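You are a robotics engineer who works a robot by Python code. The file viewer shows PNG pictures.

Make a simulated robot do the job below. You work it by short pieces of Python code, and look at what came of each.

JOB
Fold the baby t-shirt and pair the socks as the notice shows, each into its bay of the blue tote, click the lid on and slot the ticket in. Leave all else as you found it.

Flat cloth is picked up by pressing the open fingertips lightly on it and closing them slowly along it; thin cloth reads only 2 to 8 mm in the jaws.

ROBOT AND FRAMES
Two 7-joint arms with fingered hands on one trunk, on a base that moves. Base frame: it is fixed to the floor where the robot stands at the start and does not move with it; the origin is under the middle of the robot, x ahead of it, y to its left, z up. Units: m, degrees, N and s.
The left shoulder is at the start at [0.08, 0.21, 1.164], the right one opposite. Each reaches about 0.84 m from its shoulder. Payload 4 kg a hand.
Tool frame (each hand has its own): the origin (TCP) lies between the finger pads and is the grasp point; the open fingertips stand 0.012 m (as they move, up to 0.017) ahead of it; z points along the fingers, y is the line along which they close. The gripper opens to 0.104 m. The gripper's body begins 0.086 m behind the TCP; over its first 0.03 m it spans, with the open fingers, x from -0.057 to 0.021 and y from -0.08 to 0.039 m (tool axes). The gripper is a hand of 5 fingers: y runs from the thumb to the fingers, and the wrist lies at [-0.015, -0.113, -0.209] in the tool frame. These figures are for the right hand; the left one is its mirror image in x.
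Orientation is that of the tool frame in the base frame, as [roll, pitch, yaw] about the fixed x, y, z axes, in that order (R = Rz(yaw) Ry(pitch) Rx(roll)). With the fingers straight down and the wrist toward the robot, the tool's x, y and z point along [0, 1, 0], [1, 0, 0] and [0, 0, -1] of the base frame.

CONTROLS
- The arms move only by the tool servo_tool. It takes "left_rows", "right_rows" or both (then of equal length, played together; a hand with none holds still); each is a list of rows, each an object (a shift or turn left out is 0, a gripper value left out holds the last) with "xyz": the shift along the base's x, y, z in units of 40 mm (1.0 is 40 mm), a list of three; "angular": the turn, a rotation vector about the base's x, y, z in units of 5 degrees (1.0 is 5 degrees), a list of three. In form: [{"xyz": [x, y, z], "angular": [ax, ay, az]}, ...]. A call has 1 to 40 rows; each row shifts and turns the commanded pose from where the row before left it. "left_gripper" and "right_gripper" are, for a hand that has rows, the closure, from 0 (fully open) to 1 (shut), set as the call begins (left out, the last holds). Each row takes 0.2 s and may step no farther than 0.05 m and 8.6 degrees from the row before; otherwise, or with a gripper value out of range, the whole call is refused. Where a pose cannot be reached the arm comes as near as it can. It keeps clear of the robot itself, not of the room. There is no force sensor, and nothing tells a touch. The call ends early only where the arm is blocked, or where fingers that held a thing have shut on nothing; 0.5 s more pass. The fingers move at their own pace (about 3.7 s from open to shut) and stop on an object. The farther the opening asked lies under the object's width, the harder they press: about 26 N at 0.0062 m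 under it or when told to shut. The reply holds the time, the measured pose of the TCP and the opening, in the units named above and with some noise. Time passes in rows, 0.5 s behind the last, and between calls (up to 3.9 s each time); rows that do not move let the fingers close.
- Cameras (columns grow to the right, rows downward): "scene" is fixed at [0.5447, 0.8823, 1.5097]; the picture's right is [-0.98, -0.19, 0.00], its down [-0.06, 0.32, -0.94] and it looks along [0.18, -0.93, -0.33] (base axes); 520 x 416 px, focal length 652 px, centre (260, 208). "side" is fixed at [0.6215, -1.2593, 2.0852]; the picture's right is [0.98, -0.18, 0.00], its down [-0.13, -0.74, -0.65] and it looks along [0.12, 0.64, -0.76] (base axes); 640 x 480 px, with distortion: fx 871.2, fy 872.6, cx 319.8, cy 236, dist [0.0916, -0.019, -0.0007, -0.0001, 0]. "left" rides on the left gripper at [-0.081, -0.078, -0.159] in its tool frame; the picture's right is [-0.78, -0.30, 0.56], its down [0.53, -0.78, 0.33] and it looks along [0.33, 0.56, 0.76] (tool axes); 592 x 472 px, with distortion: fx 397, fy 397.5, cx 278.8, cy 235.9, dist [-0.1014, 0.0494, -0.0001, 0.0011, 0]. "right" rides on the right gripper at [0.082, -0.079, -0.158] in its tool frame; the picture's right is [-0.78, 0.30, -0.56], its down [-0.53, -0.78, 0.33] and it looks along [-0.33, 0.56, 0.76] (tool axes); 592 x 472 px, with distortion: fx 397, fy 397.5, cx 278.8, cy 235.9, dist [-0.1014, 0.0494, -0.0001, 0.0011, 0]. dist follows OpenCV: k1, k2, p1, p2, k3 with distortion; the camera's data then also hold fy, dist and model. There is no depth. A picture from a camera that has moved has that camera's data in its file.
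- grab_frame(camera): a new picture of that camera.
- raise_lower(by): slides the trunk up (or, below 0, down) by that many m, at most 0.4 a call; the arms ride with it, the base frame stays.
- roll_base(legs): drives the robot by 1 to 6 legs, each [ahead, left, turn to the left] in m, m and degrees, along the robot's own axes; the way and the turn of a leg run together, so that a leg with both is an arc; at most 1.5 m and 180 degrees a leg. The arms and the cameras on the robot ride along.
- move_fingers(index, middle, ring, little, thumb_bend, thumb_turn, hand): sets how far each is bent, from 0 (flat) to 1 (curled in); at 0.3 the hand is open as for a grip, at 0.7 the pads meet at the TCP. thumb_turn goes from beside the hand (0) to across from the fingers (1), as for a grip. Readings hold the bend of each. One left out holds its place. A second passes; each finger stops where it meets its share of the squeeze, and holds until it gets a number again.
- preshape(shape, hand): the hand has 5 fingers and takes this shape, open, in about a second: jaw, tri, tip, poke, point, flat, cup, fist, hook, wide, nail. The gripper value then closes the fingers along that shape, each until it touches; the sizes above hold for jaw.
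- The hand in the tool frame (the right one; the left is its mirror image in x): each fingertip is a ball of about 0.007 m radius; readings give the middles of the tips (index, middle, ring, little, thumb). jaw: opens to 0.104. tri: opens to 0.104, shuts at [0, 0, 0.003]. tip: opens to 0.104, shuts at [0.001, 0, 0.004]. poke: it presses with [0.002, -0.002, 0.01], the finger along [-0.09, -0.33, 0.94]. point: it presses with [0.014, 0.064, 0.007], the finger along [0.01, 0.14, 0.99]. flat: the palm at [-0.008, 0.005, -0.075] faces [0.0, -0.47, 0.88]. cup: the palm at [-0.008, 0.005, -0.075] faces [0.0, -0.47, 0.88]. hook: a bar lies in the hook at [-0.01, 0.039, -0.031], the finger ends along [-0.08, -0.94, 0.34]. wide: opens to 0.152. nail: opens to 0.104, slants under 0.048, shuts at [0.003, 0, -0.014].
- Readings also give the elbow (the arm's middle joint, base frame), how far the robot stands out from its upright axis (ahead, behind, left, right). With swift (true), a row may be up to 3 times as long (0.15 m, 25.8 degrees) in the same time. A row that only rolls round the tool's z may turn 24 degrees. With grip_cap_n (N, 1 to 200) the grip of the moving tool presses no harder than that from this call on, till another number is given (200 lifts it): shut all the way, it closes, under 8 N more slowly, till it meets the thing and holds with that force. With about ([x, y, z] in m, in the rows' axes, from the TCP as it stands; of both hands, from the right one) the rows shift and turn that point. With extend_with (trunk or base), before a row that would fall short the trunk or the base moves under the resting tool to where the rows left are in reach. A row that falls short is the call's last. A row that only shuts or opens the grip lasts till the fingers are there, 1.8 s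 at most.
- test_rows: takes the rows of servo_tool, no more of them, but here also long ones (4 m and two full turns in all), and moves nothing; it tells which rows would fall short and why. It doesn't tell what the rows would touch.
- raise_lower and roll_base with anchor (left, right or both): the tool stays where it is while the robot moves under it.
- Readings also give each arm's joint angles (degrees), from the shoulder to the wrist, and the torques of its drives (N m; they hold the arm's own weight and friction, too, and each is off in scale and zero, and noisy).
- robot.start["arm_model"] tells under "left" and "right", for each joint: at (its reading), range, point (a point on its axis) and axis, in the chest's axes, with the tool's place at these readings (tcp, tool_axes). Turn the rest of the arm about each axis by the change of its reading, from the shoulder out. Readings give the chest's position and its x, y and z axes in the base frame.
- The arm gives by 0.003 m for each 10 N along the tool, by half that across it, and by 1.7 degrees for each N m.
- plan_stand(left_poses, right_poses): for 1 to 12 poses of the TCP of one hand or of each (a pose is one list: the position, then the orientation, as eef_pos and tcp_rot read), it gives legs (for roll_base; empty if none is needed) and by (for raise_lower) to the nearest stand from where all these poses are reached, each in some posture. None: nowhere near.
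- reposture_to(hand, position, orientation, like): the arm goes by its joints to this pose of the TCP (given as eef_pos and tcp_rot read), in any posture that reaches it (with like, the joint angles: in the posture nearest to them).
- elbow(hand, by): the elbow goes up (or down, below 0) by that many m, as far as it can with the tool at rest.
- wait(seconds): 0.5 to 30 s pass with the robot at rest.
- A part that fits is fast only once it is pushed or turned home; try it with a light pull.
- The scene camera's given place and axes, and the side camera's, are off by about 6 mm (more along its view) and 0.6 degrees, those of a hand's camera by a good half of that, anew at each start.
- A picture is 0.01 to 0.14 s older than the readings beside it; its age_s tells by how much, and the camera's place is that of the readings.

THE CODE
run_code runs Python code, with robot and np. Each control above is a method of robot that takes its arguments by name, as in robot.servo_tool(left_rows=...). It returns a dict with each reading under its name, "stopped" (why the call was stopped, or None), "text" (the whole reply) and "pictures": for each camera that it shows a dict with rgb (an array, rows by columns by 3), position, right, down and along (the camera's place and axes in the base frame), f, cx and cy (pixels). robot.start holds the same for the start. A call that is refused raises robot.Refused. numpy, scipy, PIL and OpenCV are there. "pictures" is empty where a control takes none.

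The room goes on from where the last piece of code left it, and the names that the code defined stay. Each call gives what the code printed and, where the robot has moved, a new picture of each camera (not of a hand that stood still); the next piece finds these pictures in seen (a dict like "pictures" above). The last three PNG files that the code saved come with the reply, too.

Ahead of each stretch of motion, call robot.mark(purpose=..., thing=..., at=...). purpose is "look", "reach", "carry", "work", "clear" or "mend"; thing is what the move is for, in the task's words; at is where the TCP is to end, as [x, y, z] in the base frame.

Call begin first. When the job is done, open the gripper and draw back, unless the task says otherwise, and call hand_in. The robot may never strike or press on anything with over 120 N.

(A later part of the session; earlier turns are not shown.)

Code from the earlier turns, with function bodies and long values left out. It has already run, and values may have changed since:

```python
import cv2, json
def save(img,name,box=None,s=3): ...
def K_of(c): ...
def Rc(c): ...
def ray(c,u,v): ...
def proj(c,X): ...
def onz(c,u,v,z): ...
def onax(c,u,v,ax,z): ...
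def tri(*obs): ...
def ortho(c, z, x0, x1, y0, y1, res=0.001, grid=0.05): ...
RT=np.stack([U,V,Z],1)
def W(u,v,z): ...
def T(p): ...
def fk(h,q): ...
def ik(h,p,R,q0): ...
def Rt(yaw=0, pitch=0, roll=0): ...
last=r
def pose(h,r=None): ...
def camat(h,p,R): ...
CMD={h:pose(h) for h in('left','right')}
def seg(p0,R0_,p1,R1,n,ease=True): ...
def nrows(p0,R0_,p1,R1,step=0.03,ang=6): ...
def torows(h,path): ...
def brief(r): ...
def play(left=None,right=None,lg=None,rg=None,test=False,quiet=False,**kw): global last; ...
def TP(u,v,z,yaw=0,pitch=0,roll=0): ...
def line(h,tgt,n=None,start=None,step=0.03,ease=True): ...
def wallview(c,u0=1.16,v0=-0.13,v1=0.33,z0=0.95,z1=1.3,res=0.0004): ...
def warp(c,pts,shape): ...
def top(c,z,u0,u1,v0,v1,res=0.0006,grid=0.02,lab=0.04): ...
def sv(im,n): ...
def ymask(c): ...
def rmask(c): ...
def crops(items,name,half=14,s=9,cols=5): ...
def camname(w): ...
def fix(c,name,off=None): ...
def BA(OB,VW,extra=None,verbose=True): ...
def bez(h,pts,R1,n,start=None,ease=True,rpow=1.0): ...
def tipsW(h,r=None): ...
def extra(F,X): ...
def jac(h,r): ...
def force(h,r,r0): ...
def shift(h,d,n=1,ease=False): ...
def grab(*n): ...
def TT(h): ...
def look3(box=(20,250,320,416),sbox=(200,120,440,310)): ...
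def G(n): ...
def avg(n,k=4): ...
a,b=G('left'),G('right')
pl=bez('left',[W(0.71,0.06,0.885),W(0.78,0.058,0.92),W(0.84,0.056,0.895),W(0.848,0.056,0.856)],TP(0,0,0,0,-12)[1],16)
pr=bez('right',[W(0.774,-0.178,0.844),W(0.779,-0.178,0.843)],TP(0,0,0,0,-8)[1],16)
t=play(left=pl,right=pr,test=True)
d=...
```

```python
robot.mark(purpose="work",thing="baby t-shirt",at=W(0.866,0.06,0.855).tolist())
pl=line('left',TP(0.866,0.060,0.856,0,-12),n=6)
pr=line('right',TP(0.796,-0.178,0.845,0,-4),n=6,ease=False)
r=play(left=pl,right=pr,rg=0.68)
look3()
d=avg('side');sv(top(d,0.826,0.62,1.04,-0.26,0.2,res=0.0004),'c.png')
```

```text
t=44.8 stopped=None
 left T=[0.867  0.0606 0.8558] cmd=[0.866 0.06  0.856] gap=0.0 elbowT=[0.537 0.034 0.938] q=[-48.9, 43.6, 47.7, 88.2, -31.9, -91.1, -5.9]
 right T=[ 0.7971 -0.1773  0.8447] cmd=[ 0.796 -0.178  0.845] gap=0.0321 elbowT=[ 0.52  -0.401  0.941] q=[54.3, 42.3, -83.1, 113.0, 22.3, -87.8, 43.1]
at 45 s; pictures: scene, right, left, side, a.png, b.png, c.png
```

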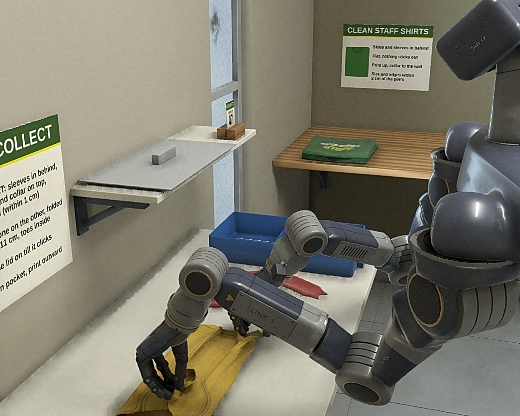

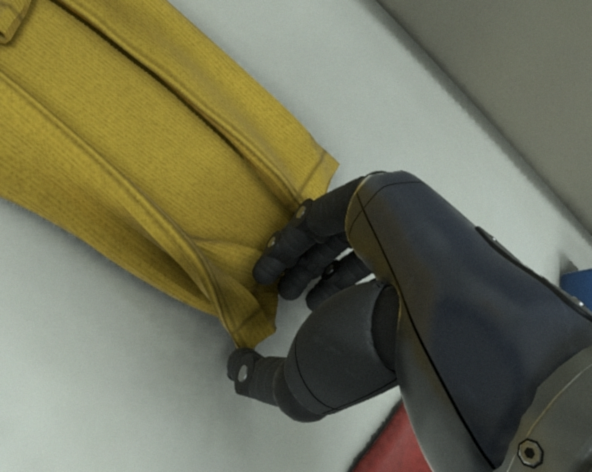

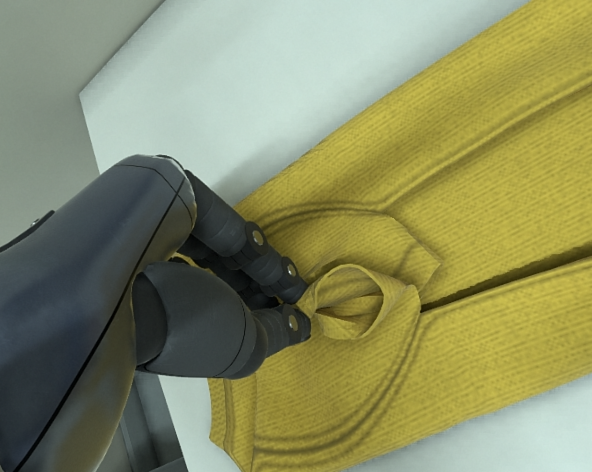

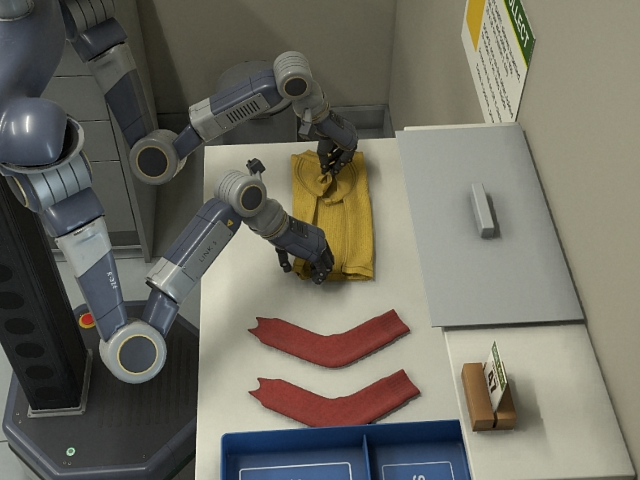

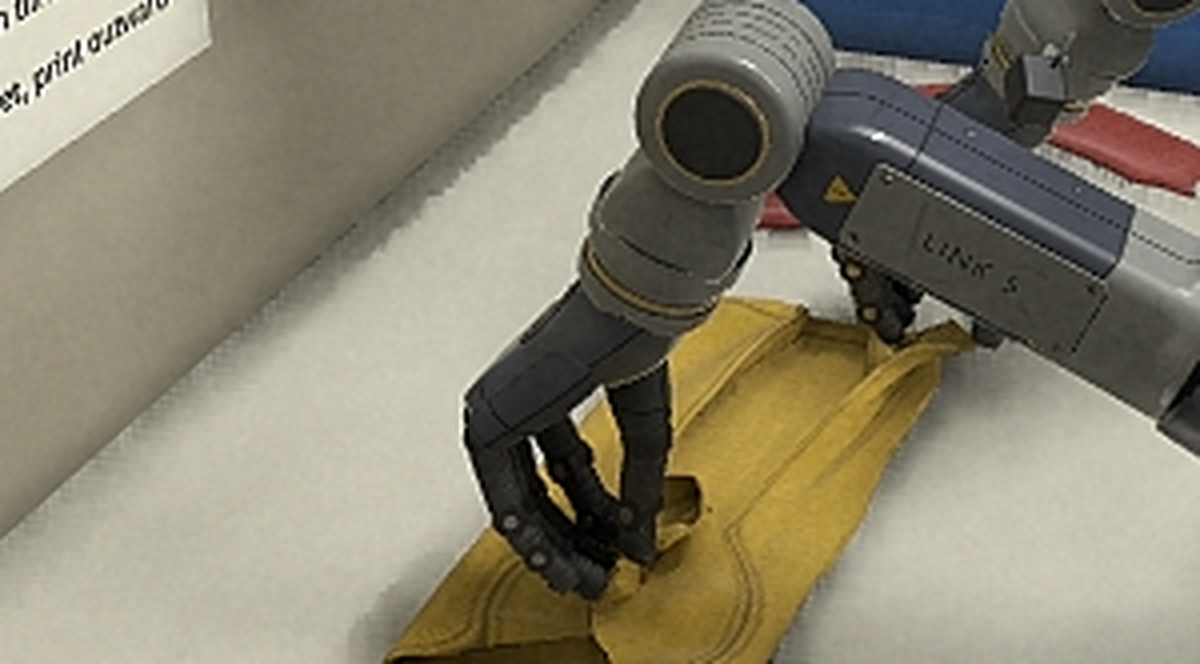

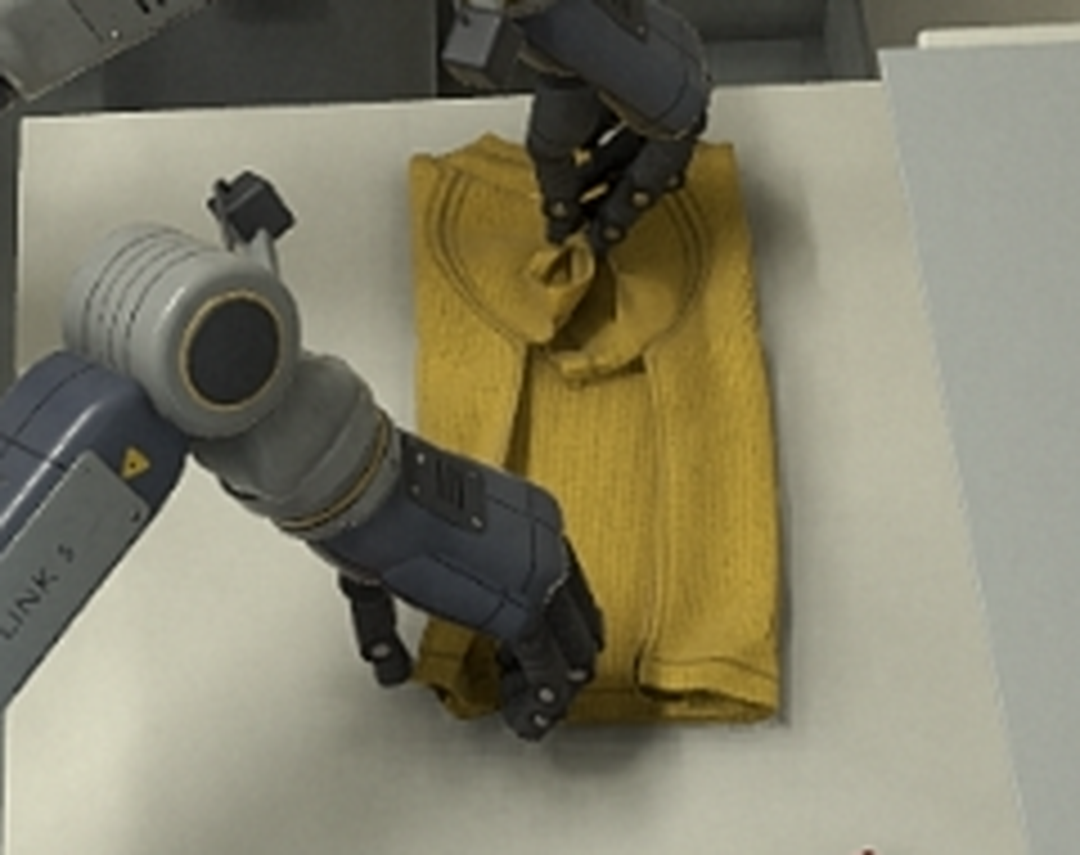

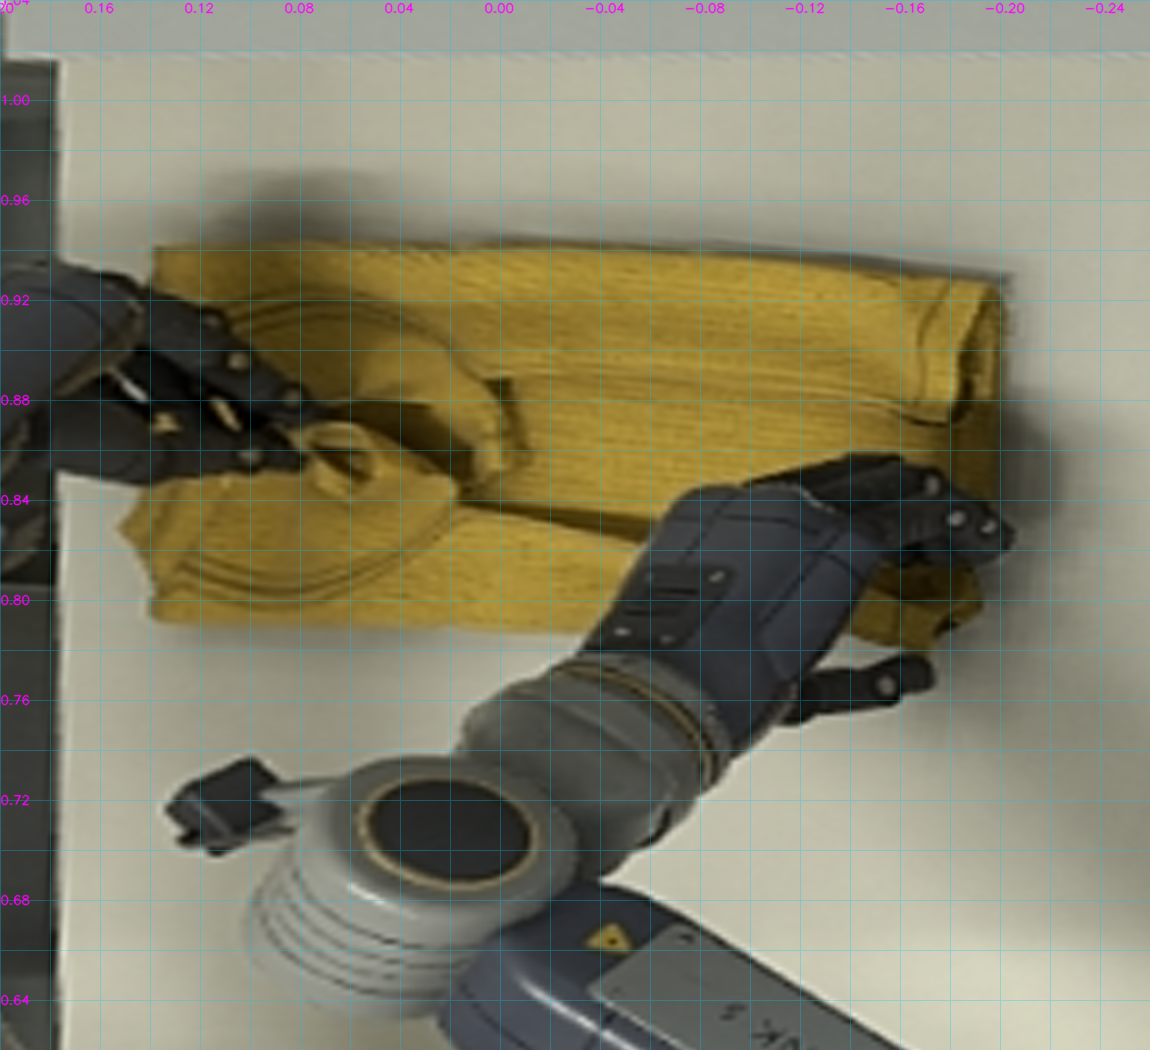

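```python
b=G('right');c=avg('scene');d=avg('side')
save(b['rgb'],'a.png',(120,190,330,420),5)
save(c['rgb'],'b.png',(205,305,290,375),12)
print(T(tri((b,238,347),(c,263.7,336.2),(d,292.2,271.1))[0]),tri((b,238,347),(c,263.7,336.2),(d,292.2,271.1))[1])
print(T(tipsW('right')))
```

```text
[ 0.779  -0.1773  0.833 ] [0.0014, 0.0021, 0.001]
[[ 0.8208 -0.1715  0.8395]
 [ 0.8208 -0.1884  0.8393]
 [ 0.8214 -0.2053  0.8432]
 [ 0.8241 -0.2189  0.8549]
 [ 0.7724 -0.1775  0.8436]]
at 45 s; pictures: a.png, b.png
```

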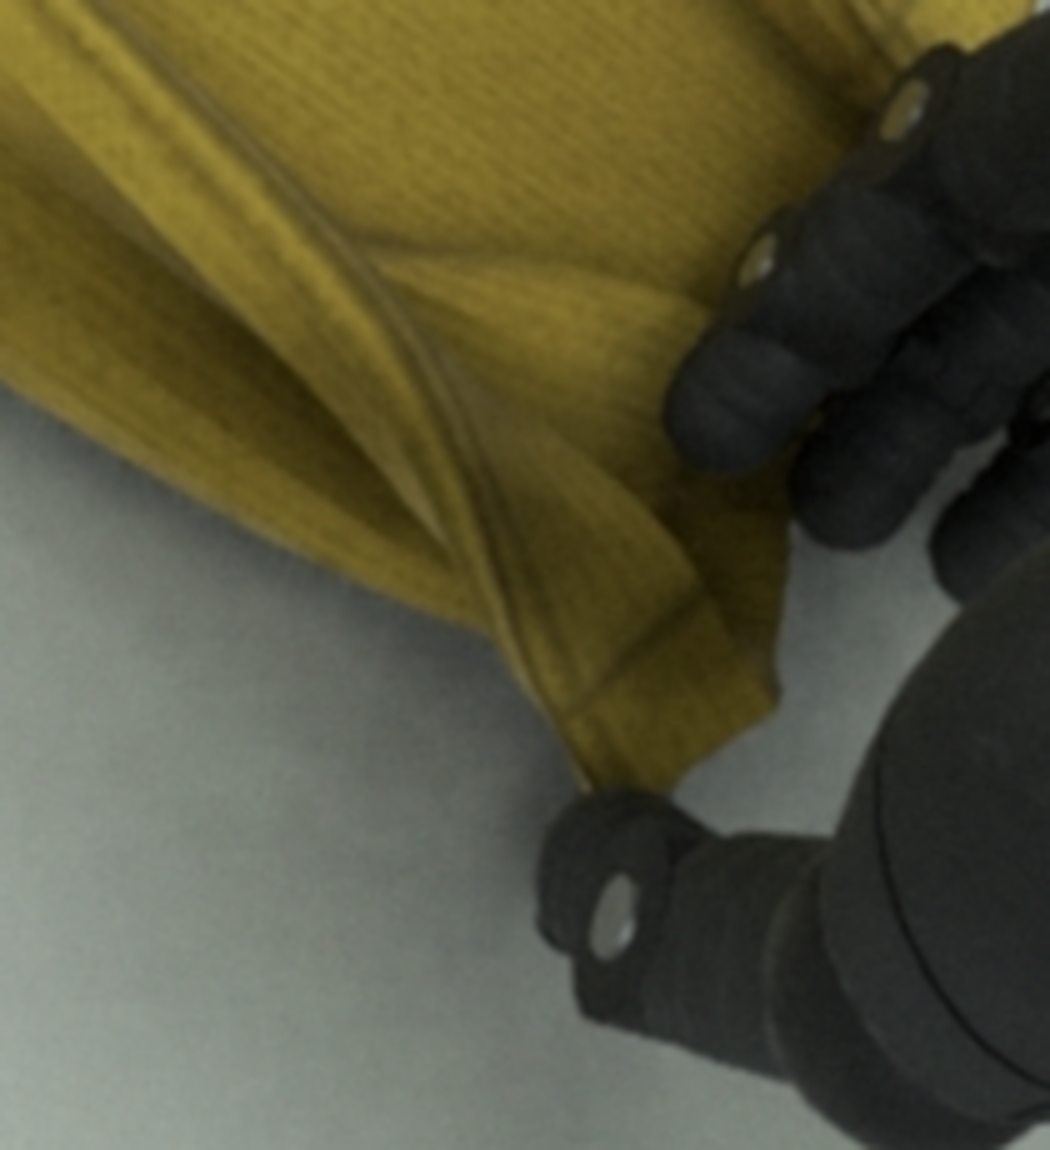

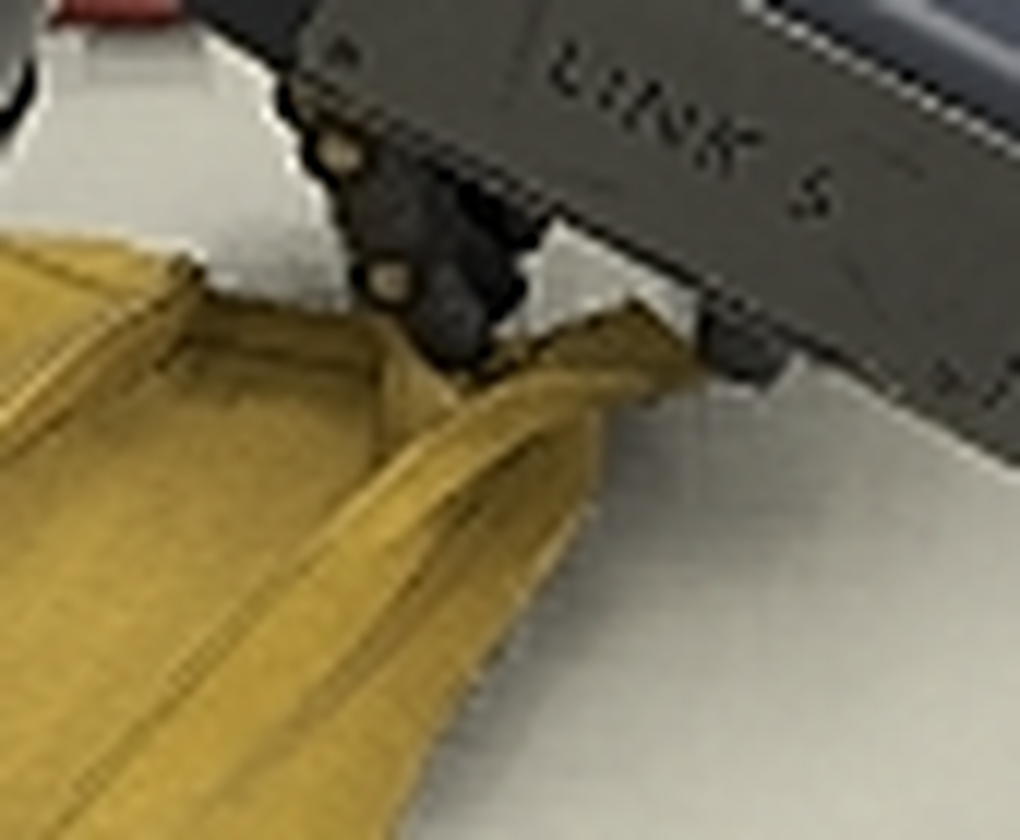

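```python
def tipTP(h,i,u,v,z,yaw=0,pitch=0,roll=0):
    R=RT@Rt(yaw,pitch,roll);return W(u,v,z)-R@np.array(last[h+'_fingertips'][i]),R
robot.mark(purpose="work",thing="baby t-shirt",at=W(0.875,-0.168,0.85).tolist())
a=tipTP('right',4,0.762,-0.165,0.8345,0,12);b=tipTP('right',4,0.785,-0.166,0.8375,0,12);c=tipTP('right',4,0.81,-0.168,0.8425,0,12);e=tipTP('right',4,0.853,-0.17,0.8425,0,12)
pr=bez('right',[CMD['right'][0]+W(-0.014,0.008,0.004),a[0]],a[1],5)
pr+=line('right',b,n=3,start=a,ease=False)+line('right',c,n=3,start=b,ease=False)+line('right',e,n=5,start=c,ease=False)
r=play(right=pr)
look3()
d=avg('side');sv(top(d,0.826,0.62,1.04,-0.26,0.2,res=0.0004),'c.png')
```

```text
t=48.6 stopped=None
 left T=[0.8669 0.0606 0.8556] cmd=[0.866 0.06  0.856] gap=0.0 elbowT=[0.537 0.034 0.938] q=[-48.9, 43.5, 47.8, 88.2, -31.8, -91.0, -5.9]
 right T=[ 0.8783 -0.1693  0.8509] cmd=[ 0.8765 -0.1697  0.8505] gap=0.0321 elbowT=[ 0.527 -0.392  0.938] q=[51.0, 41.3, -83.4, 105.2, 8.7, -70.0, 45.9]
at 49 s; pictures: scene, right, side, a.png, b.png, c.png
```

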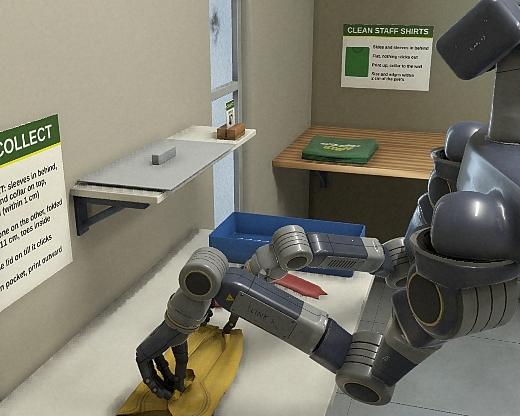

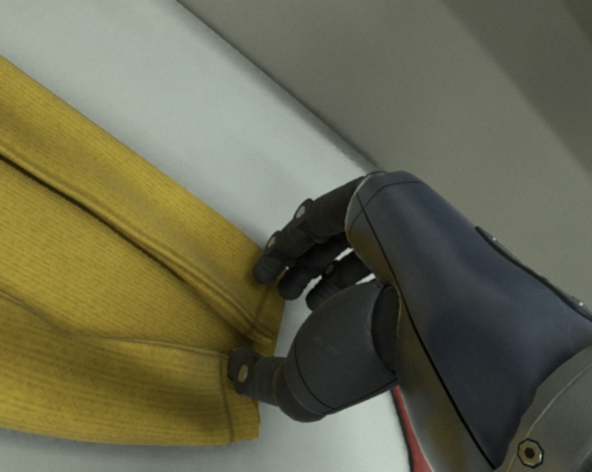

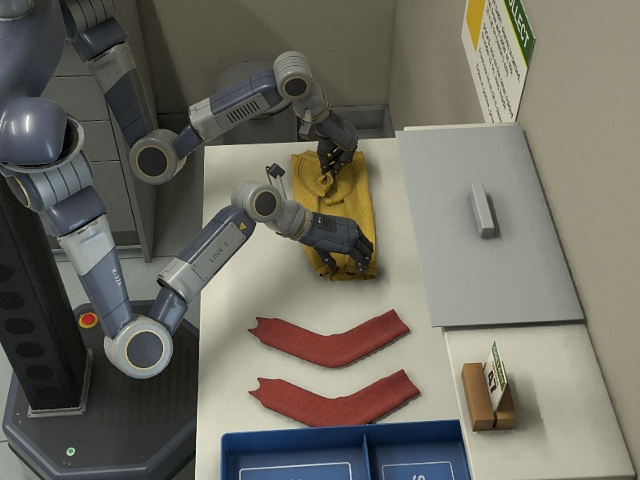

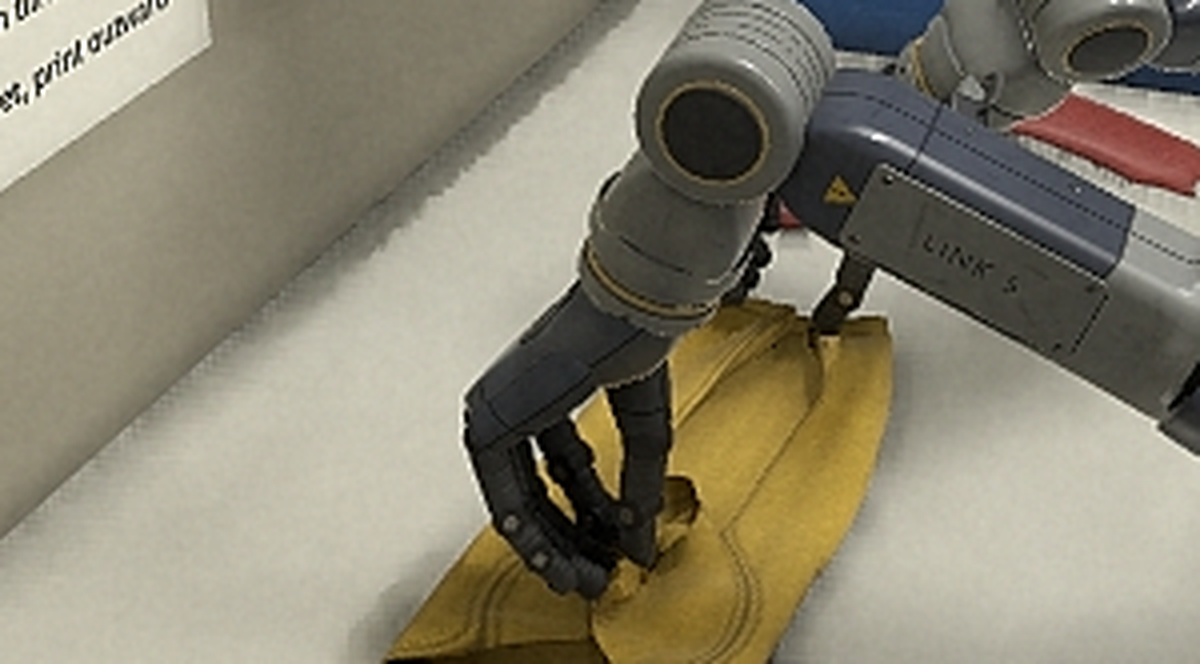

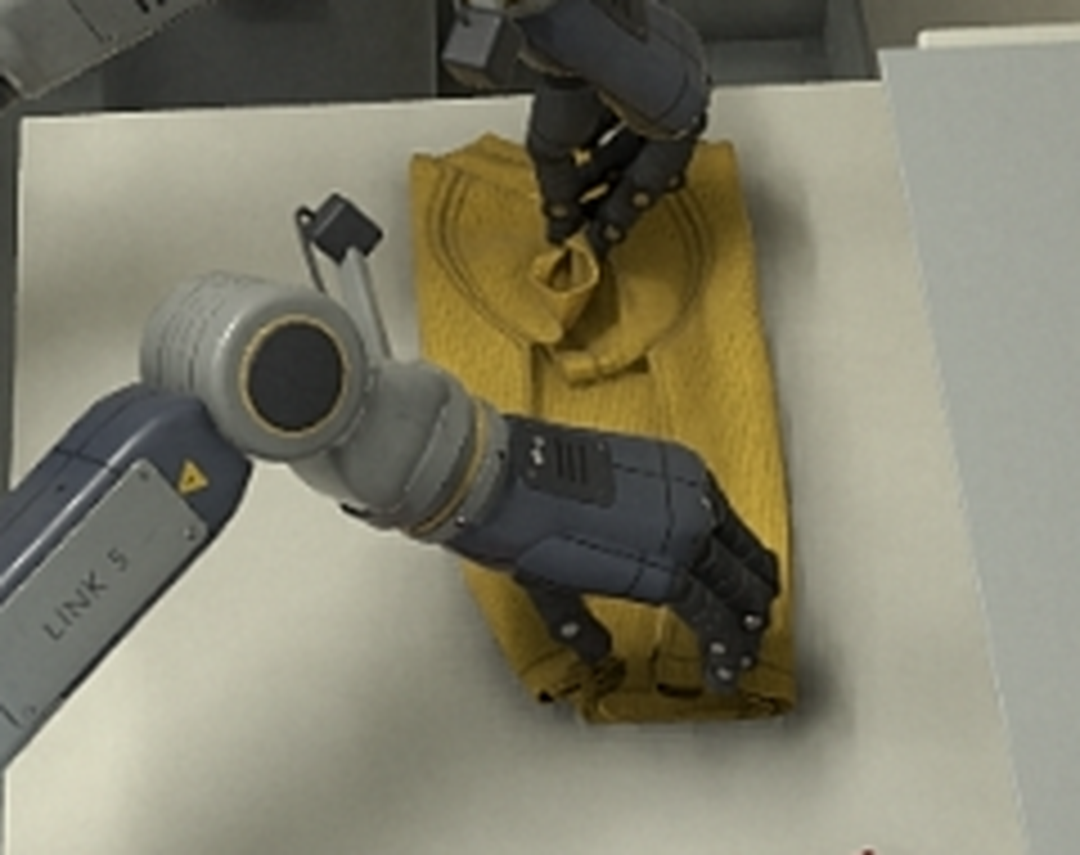

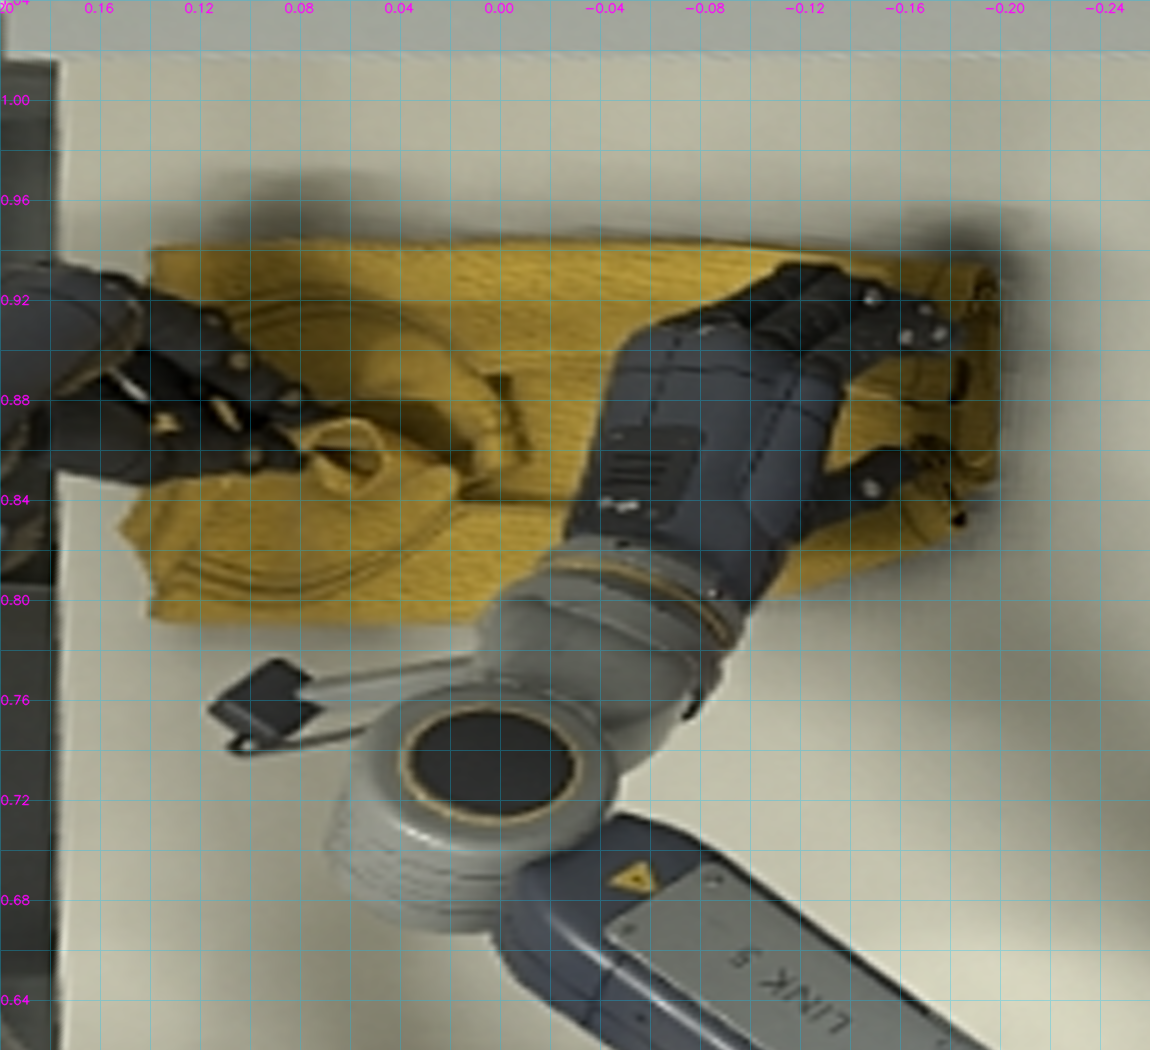

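```python
b=G('right');c=avg('scene',6);d=avg('side',6)
save(b['rgb'],'a.png',(0,200,330,472),3.5)
save(c['rgb'],'b.png',(185,305,270,385),12)
save(d['rgb'],'c.png',(295,235,385,295),13)
print(T(tipsW('right')))
```

```text
[[ 0.9025 -0.1634  0.8524]
 [ 0.9026 -0.1803  0.8523]
 [ 0.9021 -0.1972  0.8562]
 [ 0.9015 -0.2109  0.8682]
 [ 0.8548 -0.1696  0.843 ]]
at 49 s; pictures: a.png, b.png, c.png
```

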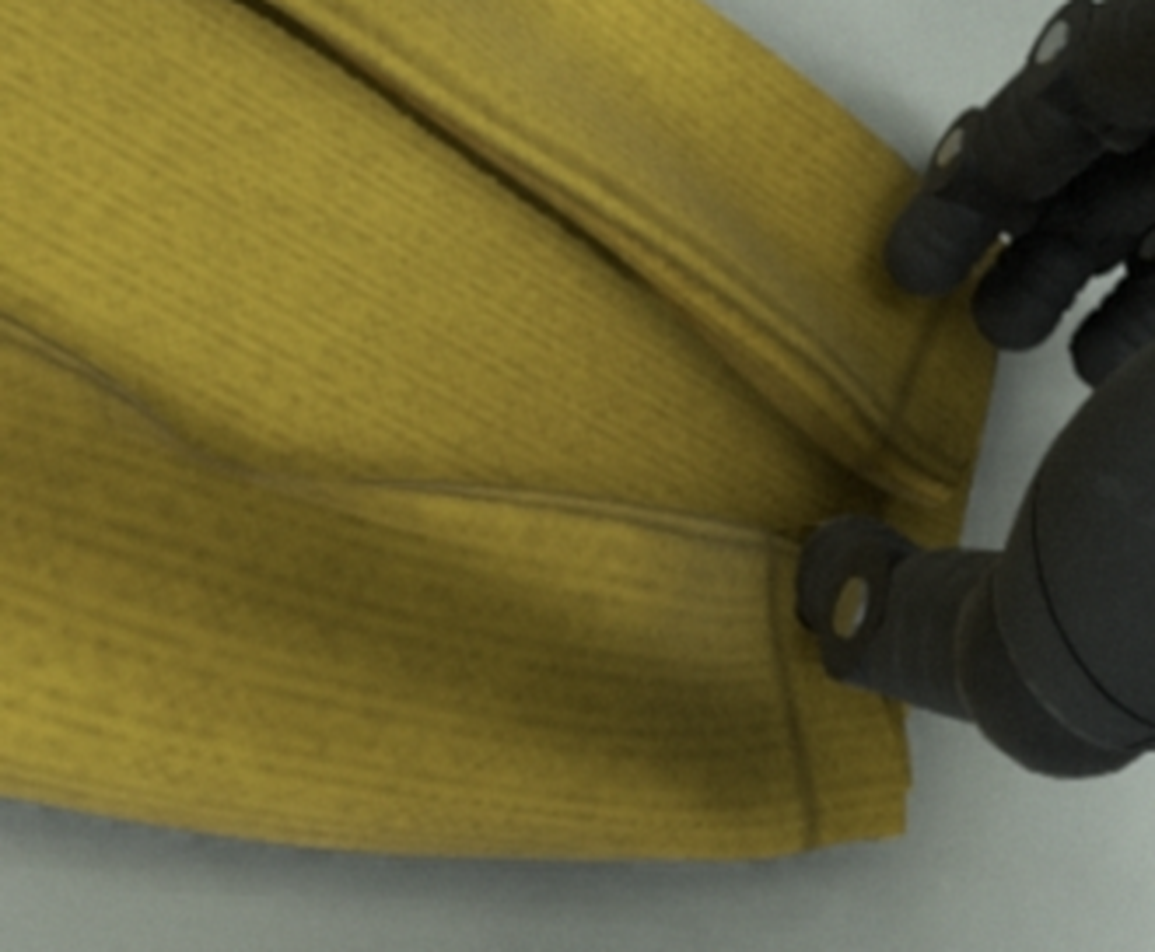

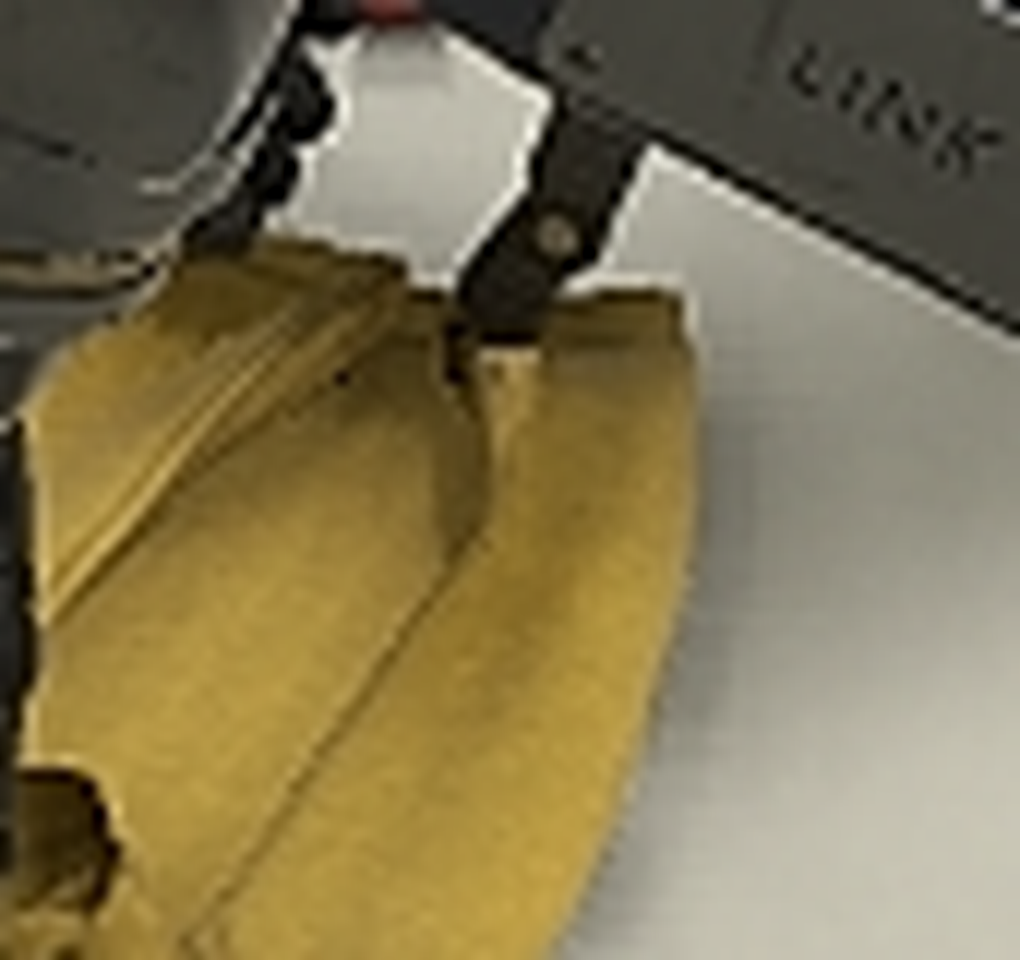

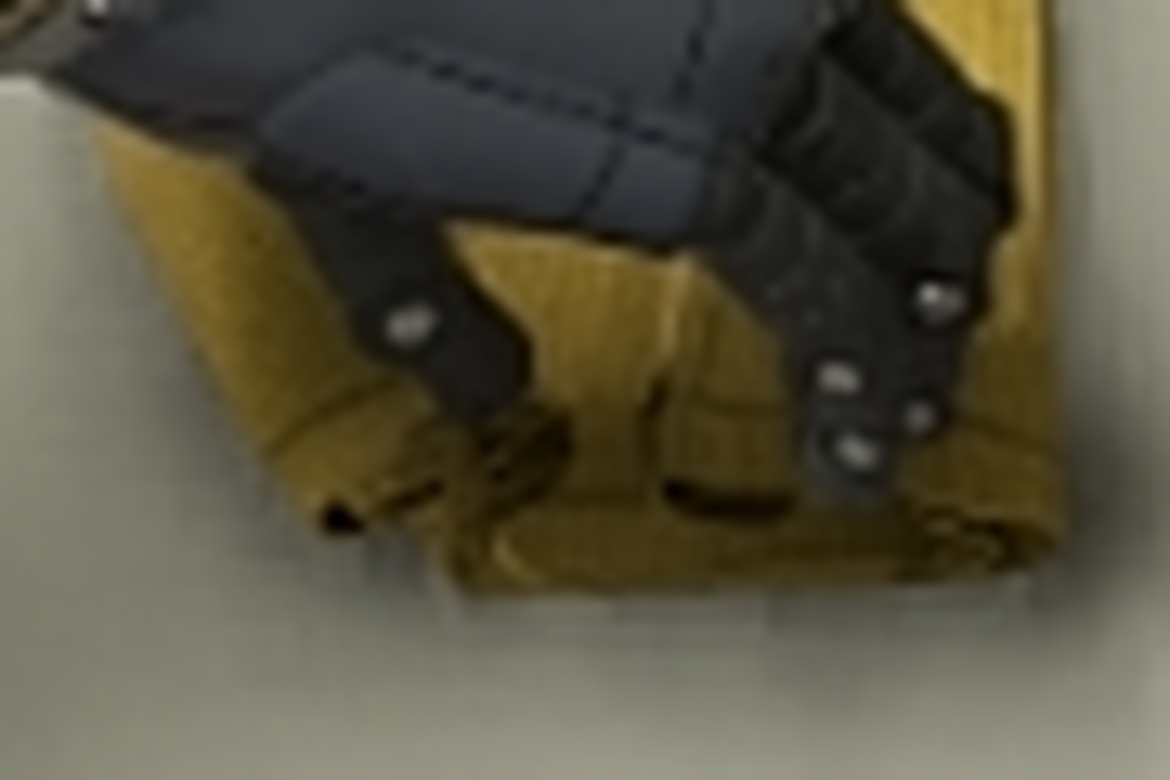

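```python
robot.mark(purpose="mend",thing="baby t-shirt",at=W(0.853,-0.166,0.835).tolist())
pr=bez('right',[W(0.875,-0.168,0.868),W(0.852,-0.166,0.866)],TP(0,0,0,0,1)[1],5)
r=play(right=pr)
r=robot.move_fingers(index=0.4,middle=0.4,ring=0.4,little=0.4,thumb_bend=0.6,hand='right');last={**last,**r}
print(r['right_bend'],r['right_fingertips']);print(T(tipsW('right')))
b=G('right');d=avg('side',4)
sv(top(b,0.832,0.74,0.98,-0.24,0.0,res=0.0003),'a.png')
sv(top(d,0.830,0.74,0.98,-0.24,0.0,res=0.0003),'b.png')
```

```text
t=50.1 stopped=None
 left T=[0.8669 0.0606 0.8557] cmd=[0.866 0.06  0.856] gap=0.0 elbowT=[0.537 0.034 0.938] q=[-48.9, 43.5, 47.8, 88.2, -31.8, -91.0, -5.9]
 right T=[ 0.8533 -0.166   0.866 ] cmd=[ 0.852 -0.166  0.866] gap=0.0321 elbowT=[ 0.559 -0.394  0.957] q=[45.0, 46.9, -76.1, 105.6, 22.1, -83.7, 43.9]
[0.4, 0.4, 0.4, 0.43, 0.49, 1.0] [[0.0064, 0.0459, 0.0038], [-0.0112, 0.0454, 0.0043], [-0.0281, 0.0462, -0.0002], [-0.0428, 0.0438, -0.0121], [-0.0001, -0.0213, 0.003]]
[[ 0.899  -0.1595  0.8626]
 [ 0.8985 -0.1771  0.8621]
 [ 0.8992 -0.194   0.8666]
 [ 0.8967 -0.2087  0.8785]
 [ 0.8318 -0.1659  0.8625]]
at 51 s; pictures: scene, right, side, a.png, b.png
```

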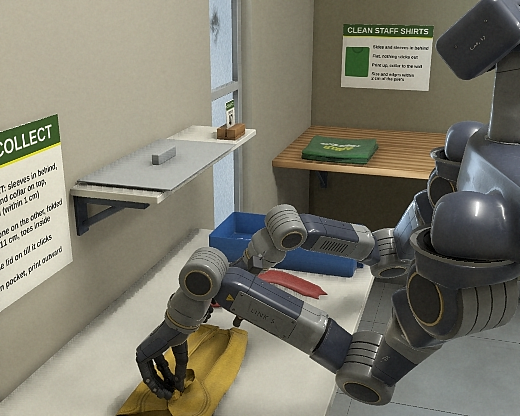

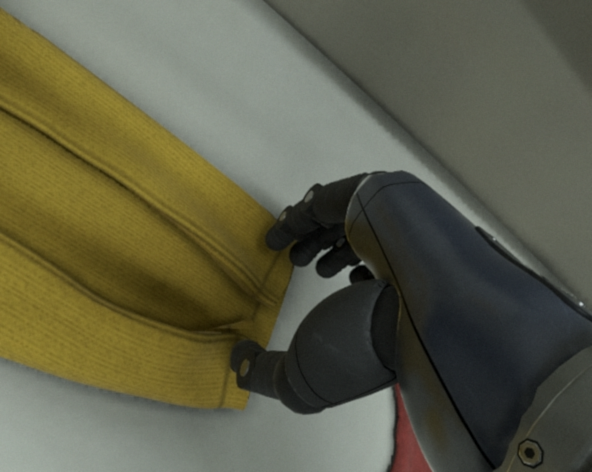

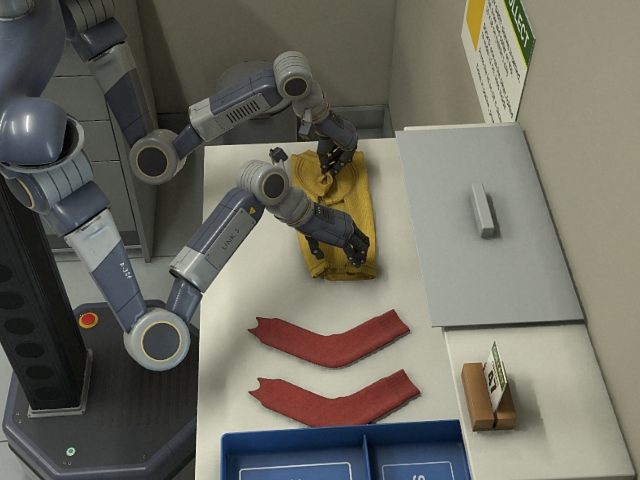

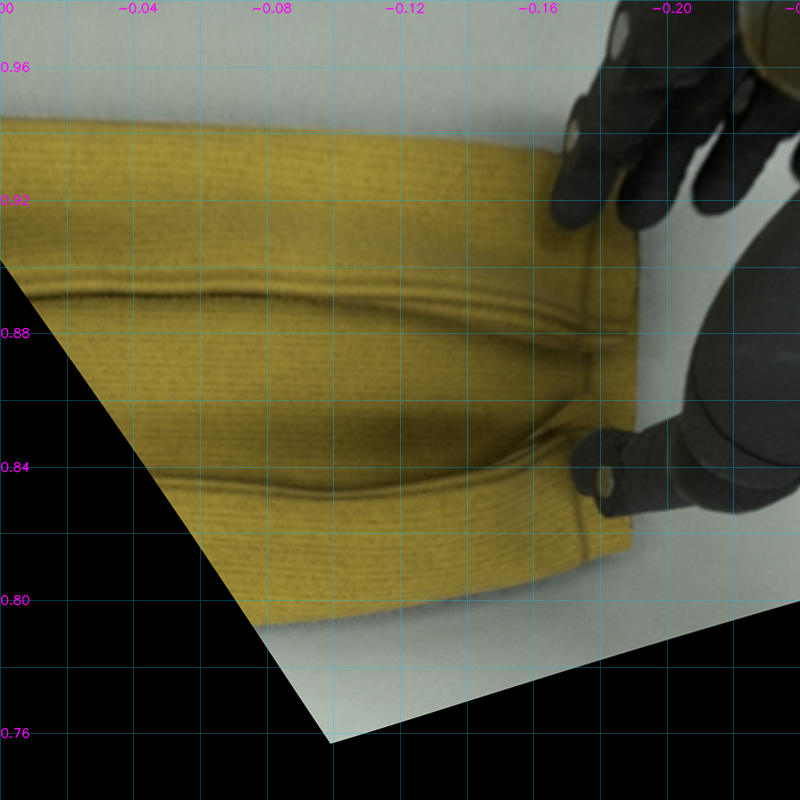

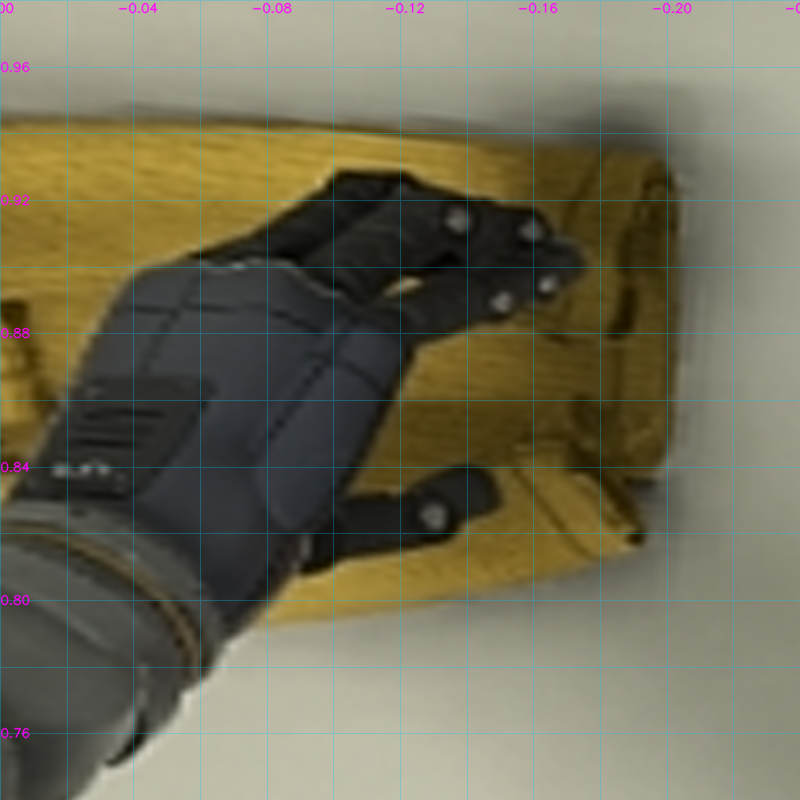

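```python
robot.mark(purpose="mend",thing="baby t-shirt",at=W(0.844,-0.17,0.832).tolist())
ref=dict(last)
pr=bez('right',[W(0.844,-0.17,0.855),W(0.844,-0.17,0.8325)],TP(0,0,0,0,1.5)[1],6)
r=play(right=pr);print(force('right',r,ref).round(1),T(tipsW('right')))
r=robot.move_fingers(thumb_bend=0.36,hand='right');last={**last,**r}
print(r['right_bend'],force('right',r,ref).round(1));print(T(tipsW('right')))
b=G('right');d=avg('side',4)
sv(top(b,0.828,0.74,0.98,-0.24,0.0,res=0.0003),'a.png')
sv(top(d,0.828,0.74,0.98,-0.24,0.0,res=0.0003),'b.png')
```

```text
t=52.9 stopped=None
 left T=[0.8664 0.0608 0.8562] cmd=[0.866 0.06  0.856] gap=0.0 elbowT=[0.537 0.034 0.938] q=[-48.9, 43.6, 47.7, 88.2, -31.8, -91.1, -5.9]
 right T=[ 0.8451 -0.1694  0.8355] cmd=[ 0.844  -0.17    0.8325] gap=0.0516 elbowT=[ 0.534 -0.394  0.941] q=[49.9, 42.4, -81.5, 105.5, 17.8, -78.7, 43.5]
[-0.4 -1.4  7.4] [[ 0.8911 -0.163   0.8329]
 [ 0.8906 -0.1806  0.8323]
 [ 0.8913 -0.1975  0.8368]
 [ 0.8885 -0.2123  0.8485]
 [ 0.8252 -0.1696  0.8316]]
[0.4, 0.4, 0.4, 0.43, 0.36, 1.0] [ 3.1 -0.1  4.7]
[[ 0.8917 -0.163   0.8321]
 [ 0.8912 -0.1806  0.8315]
 [ 0.8919 -0.1975  0.836 ]
 [ 0.8892 -0.2123  0.8477]
 [ 0.7956 -0.1734  0.8307]]
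at 54 s; pictures: scene, right, side, a.png, b.png
```

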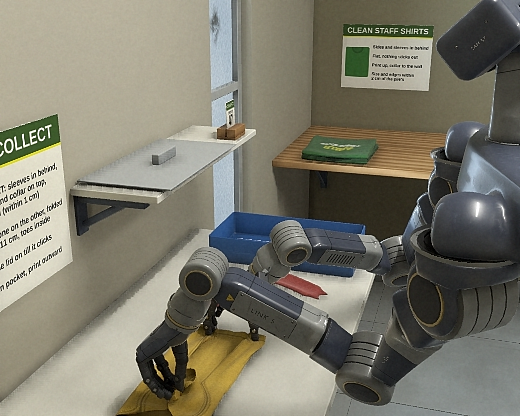

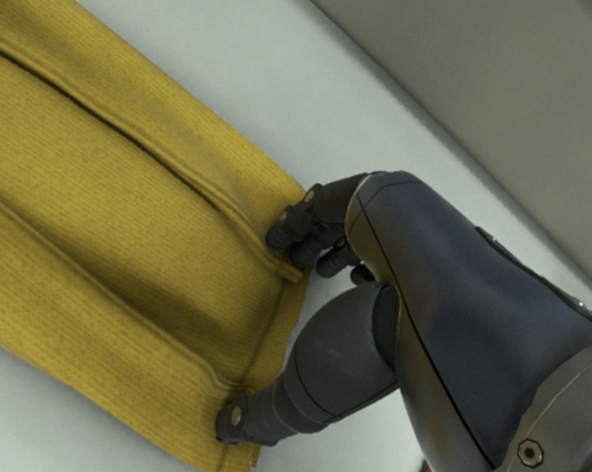

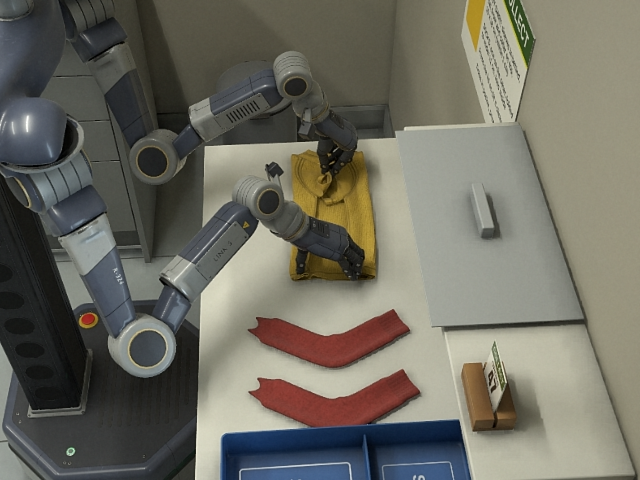

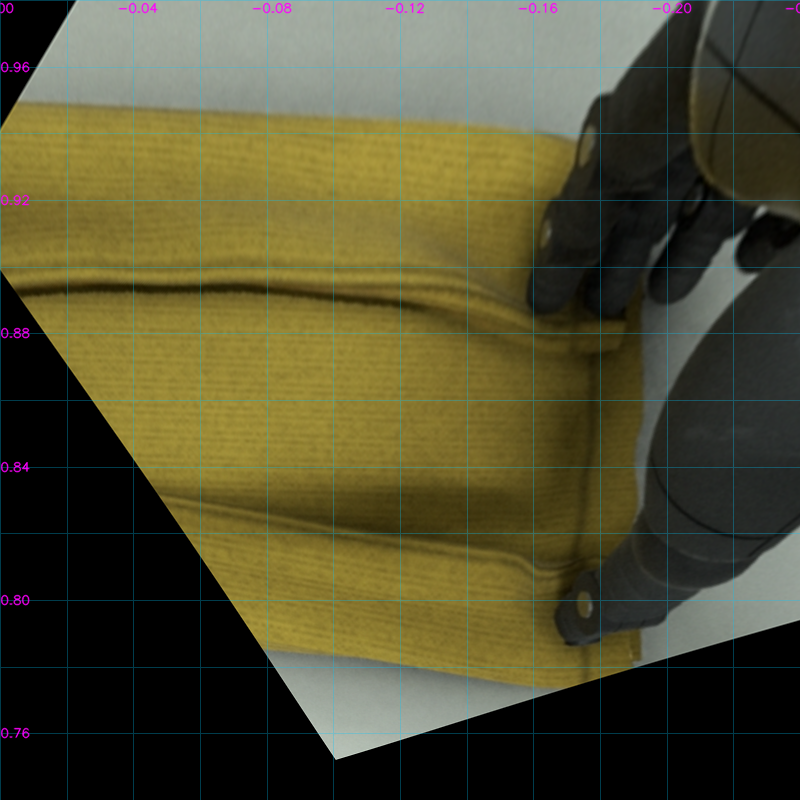

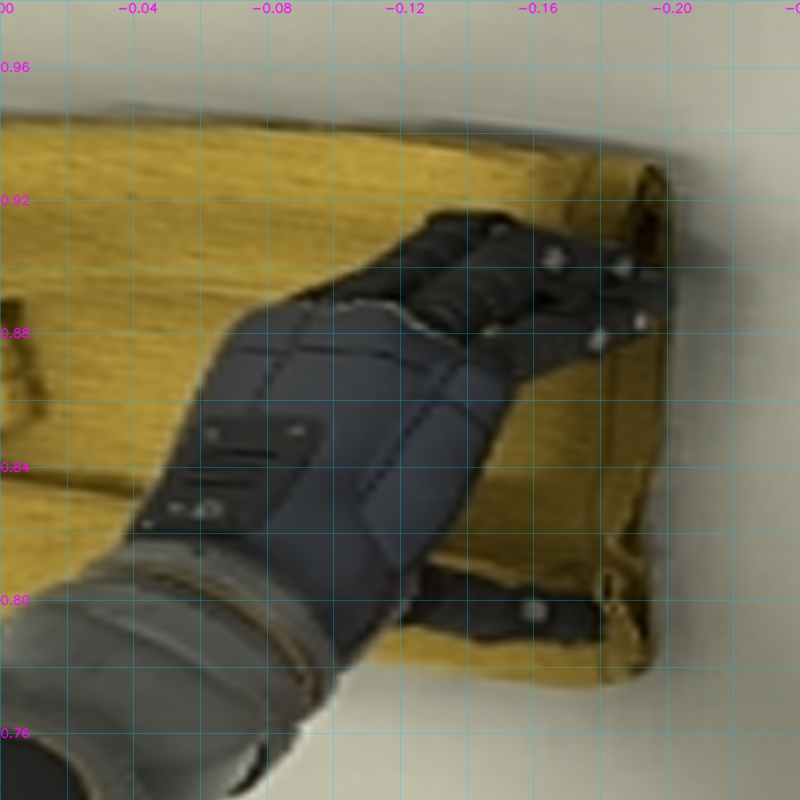

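```python
robot.mark(purpose="mend",thing="baby t-shirt",at=W(0.844,-0.17,0.832).tolist())
r=robot.move_fingers(thumb_bend=0.47,hand='right');last={**last,**r}
print(r['right_bend'],force('right',r,ref).round(1));print(T(tipsW('right')))
b=G('right');d=avg('side',4)
sv(top(b,0.828,0.74,0.98,-0.24,0.0,res=0.0003),'a.png')
sv(top(d,0.828,0.74,0.98,-0.24,0.0,res=0.0003),'b.png')
```

```text
[0.4, 0.4, 0.4, 0.42, 0.44, 1.0] [ 0.5 -0.6  5.2]
[[ 0.891  -0.163   0.8322]
 [ 0.8905 -0.1806  0.8316]
 [ 0.8912 -0.1975  0.8361]
 [ 0.8896 -0.2117  0.849 ]
 [ 0.8056 -0.1724  0.8312]]
at 56 s; pictures: scene, right, side, a.png, b.png
```

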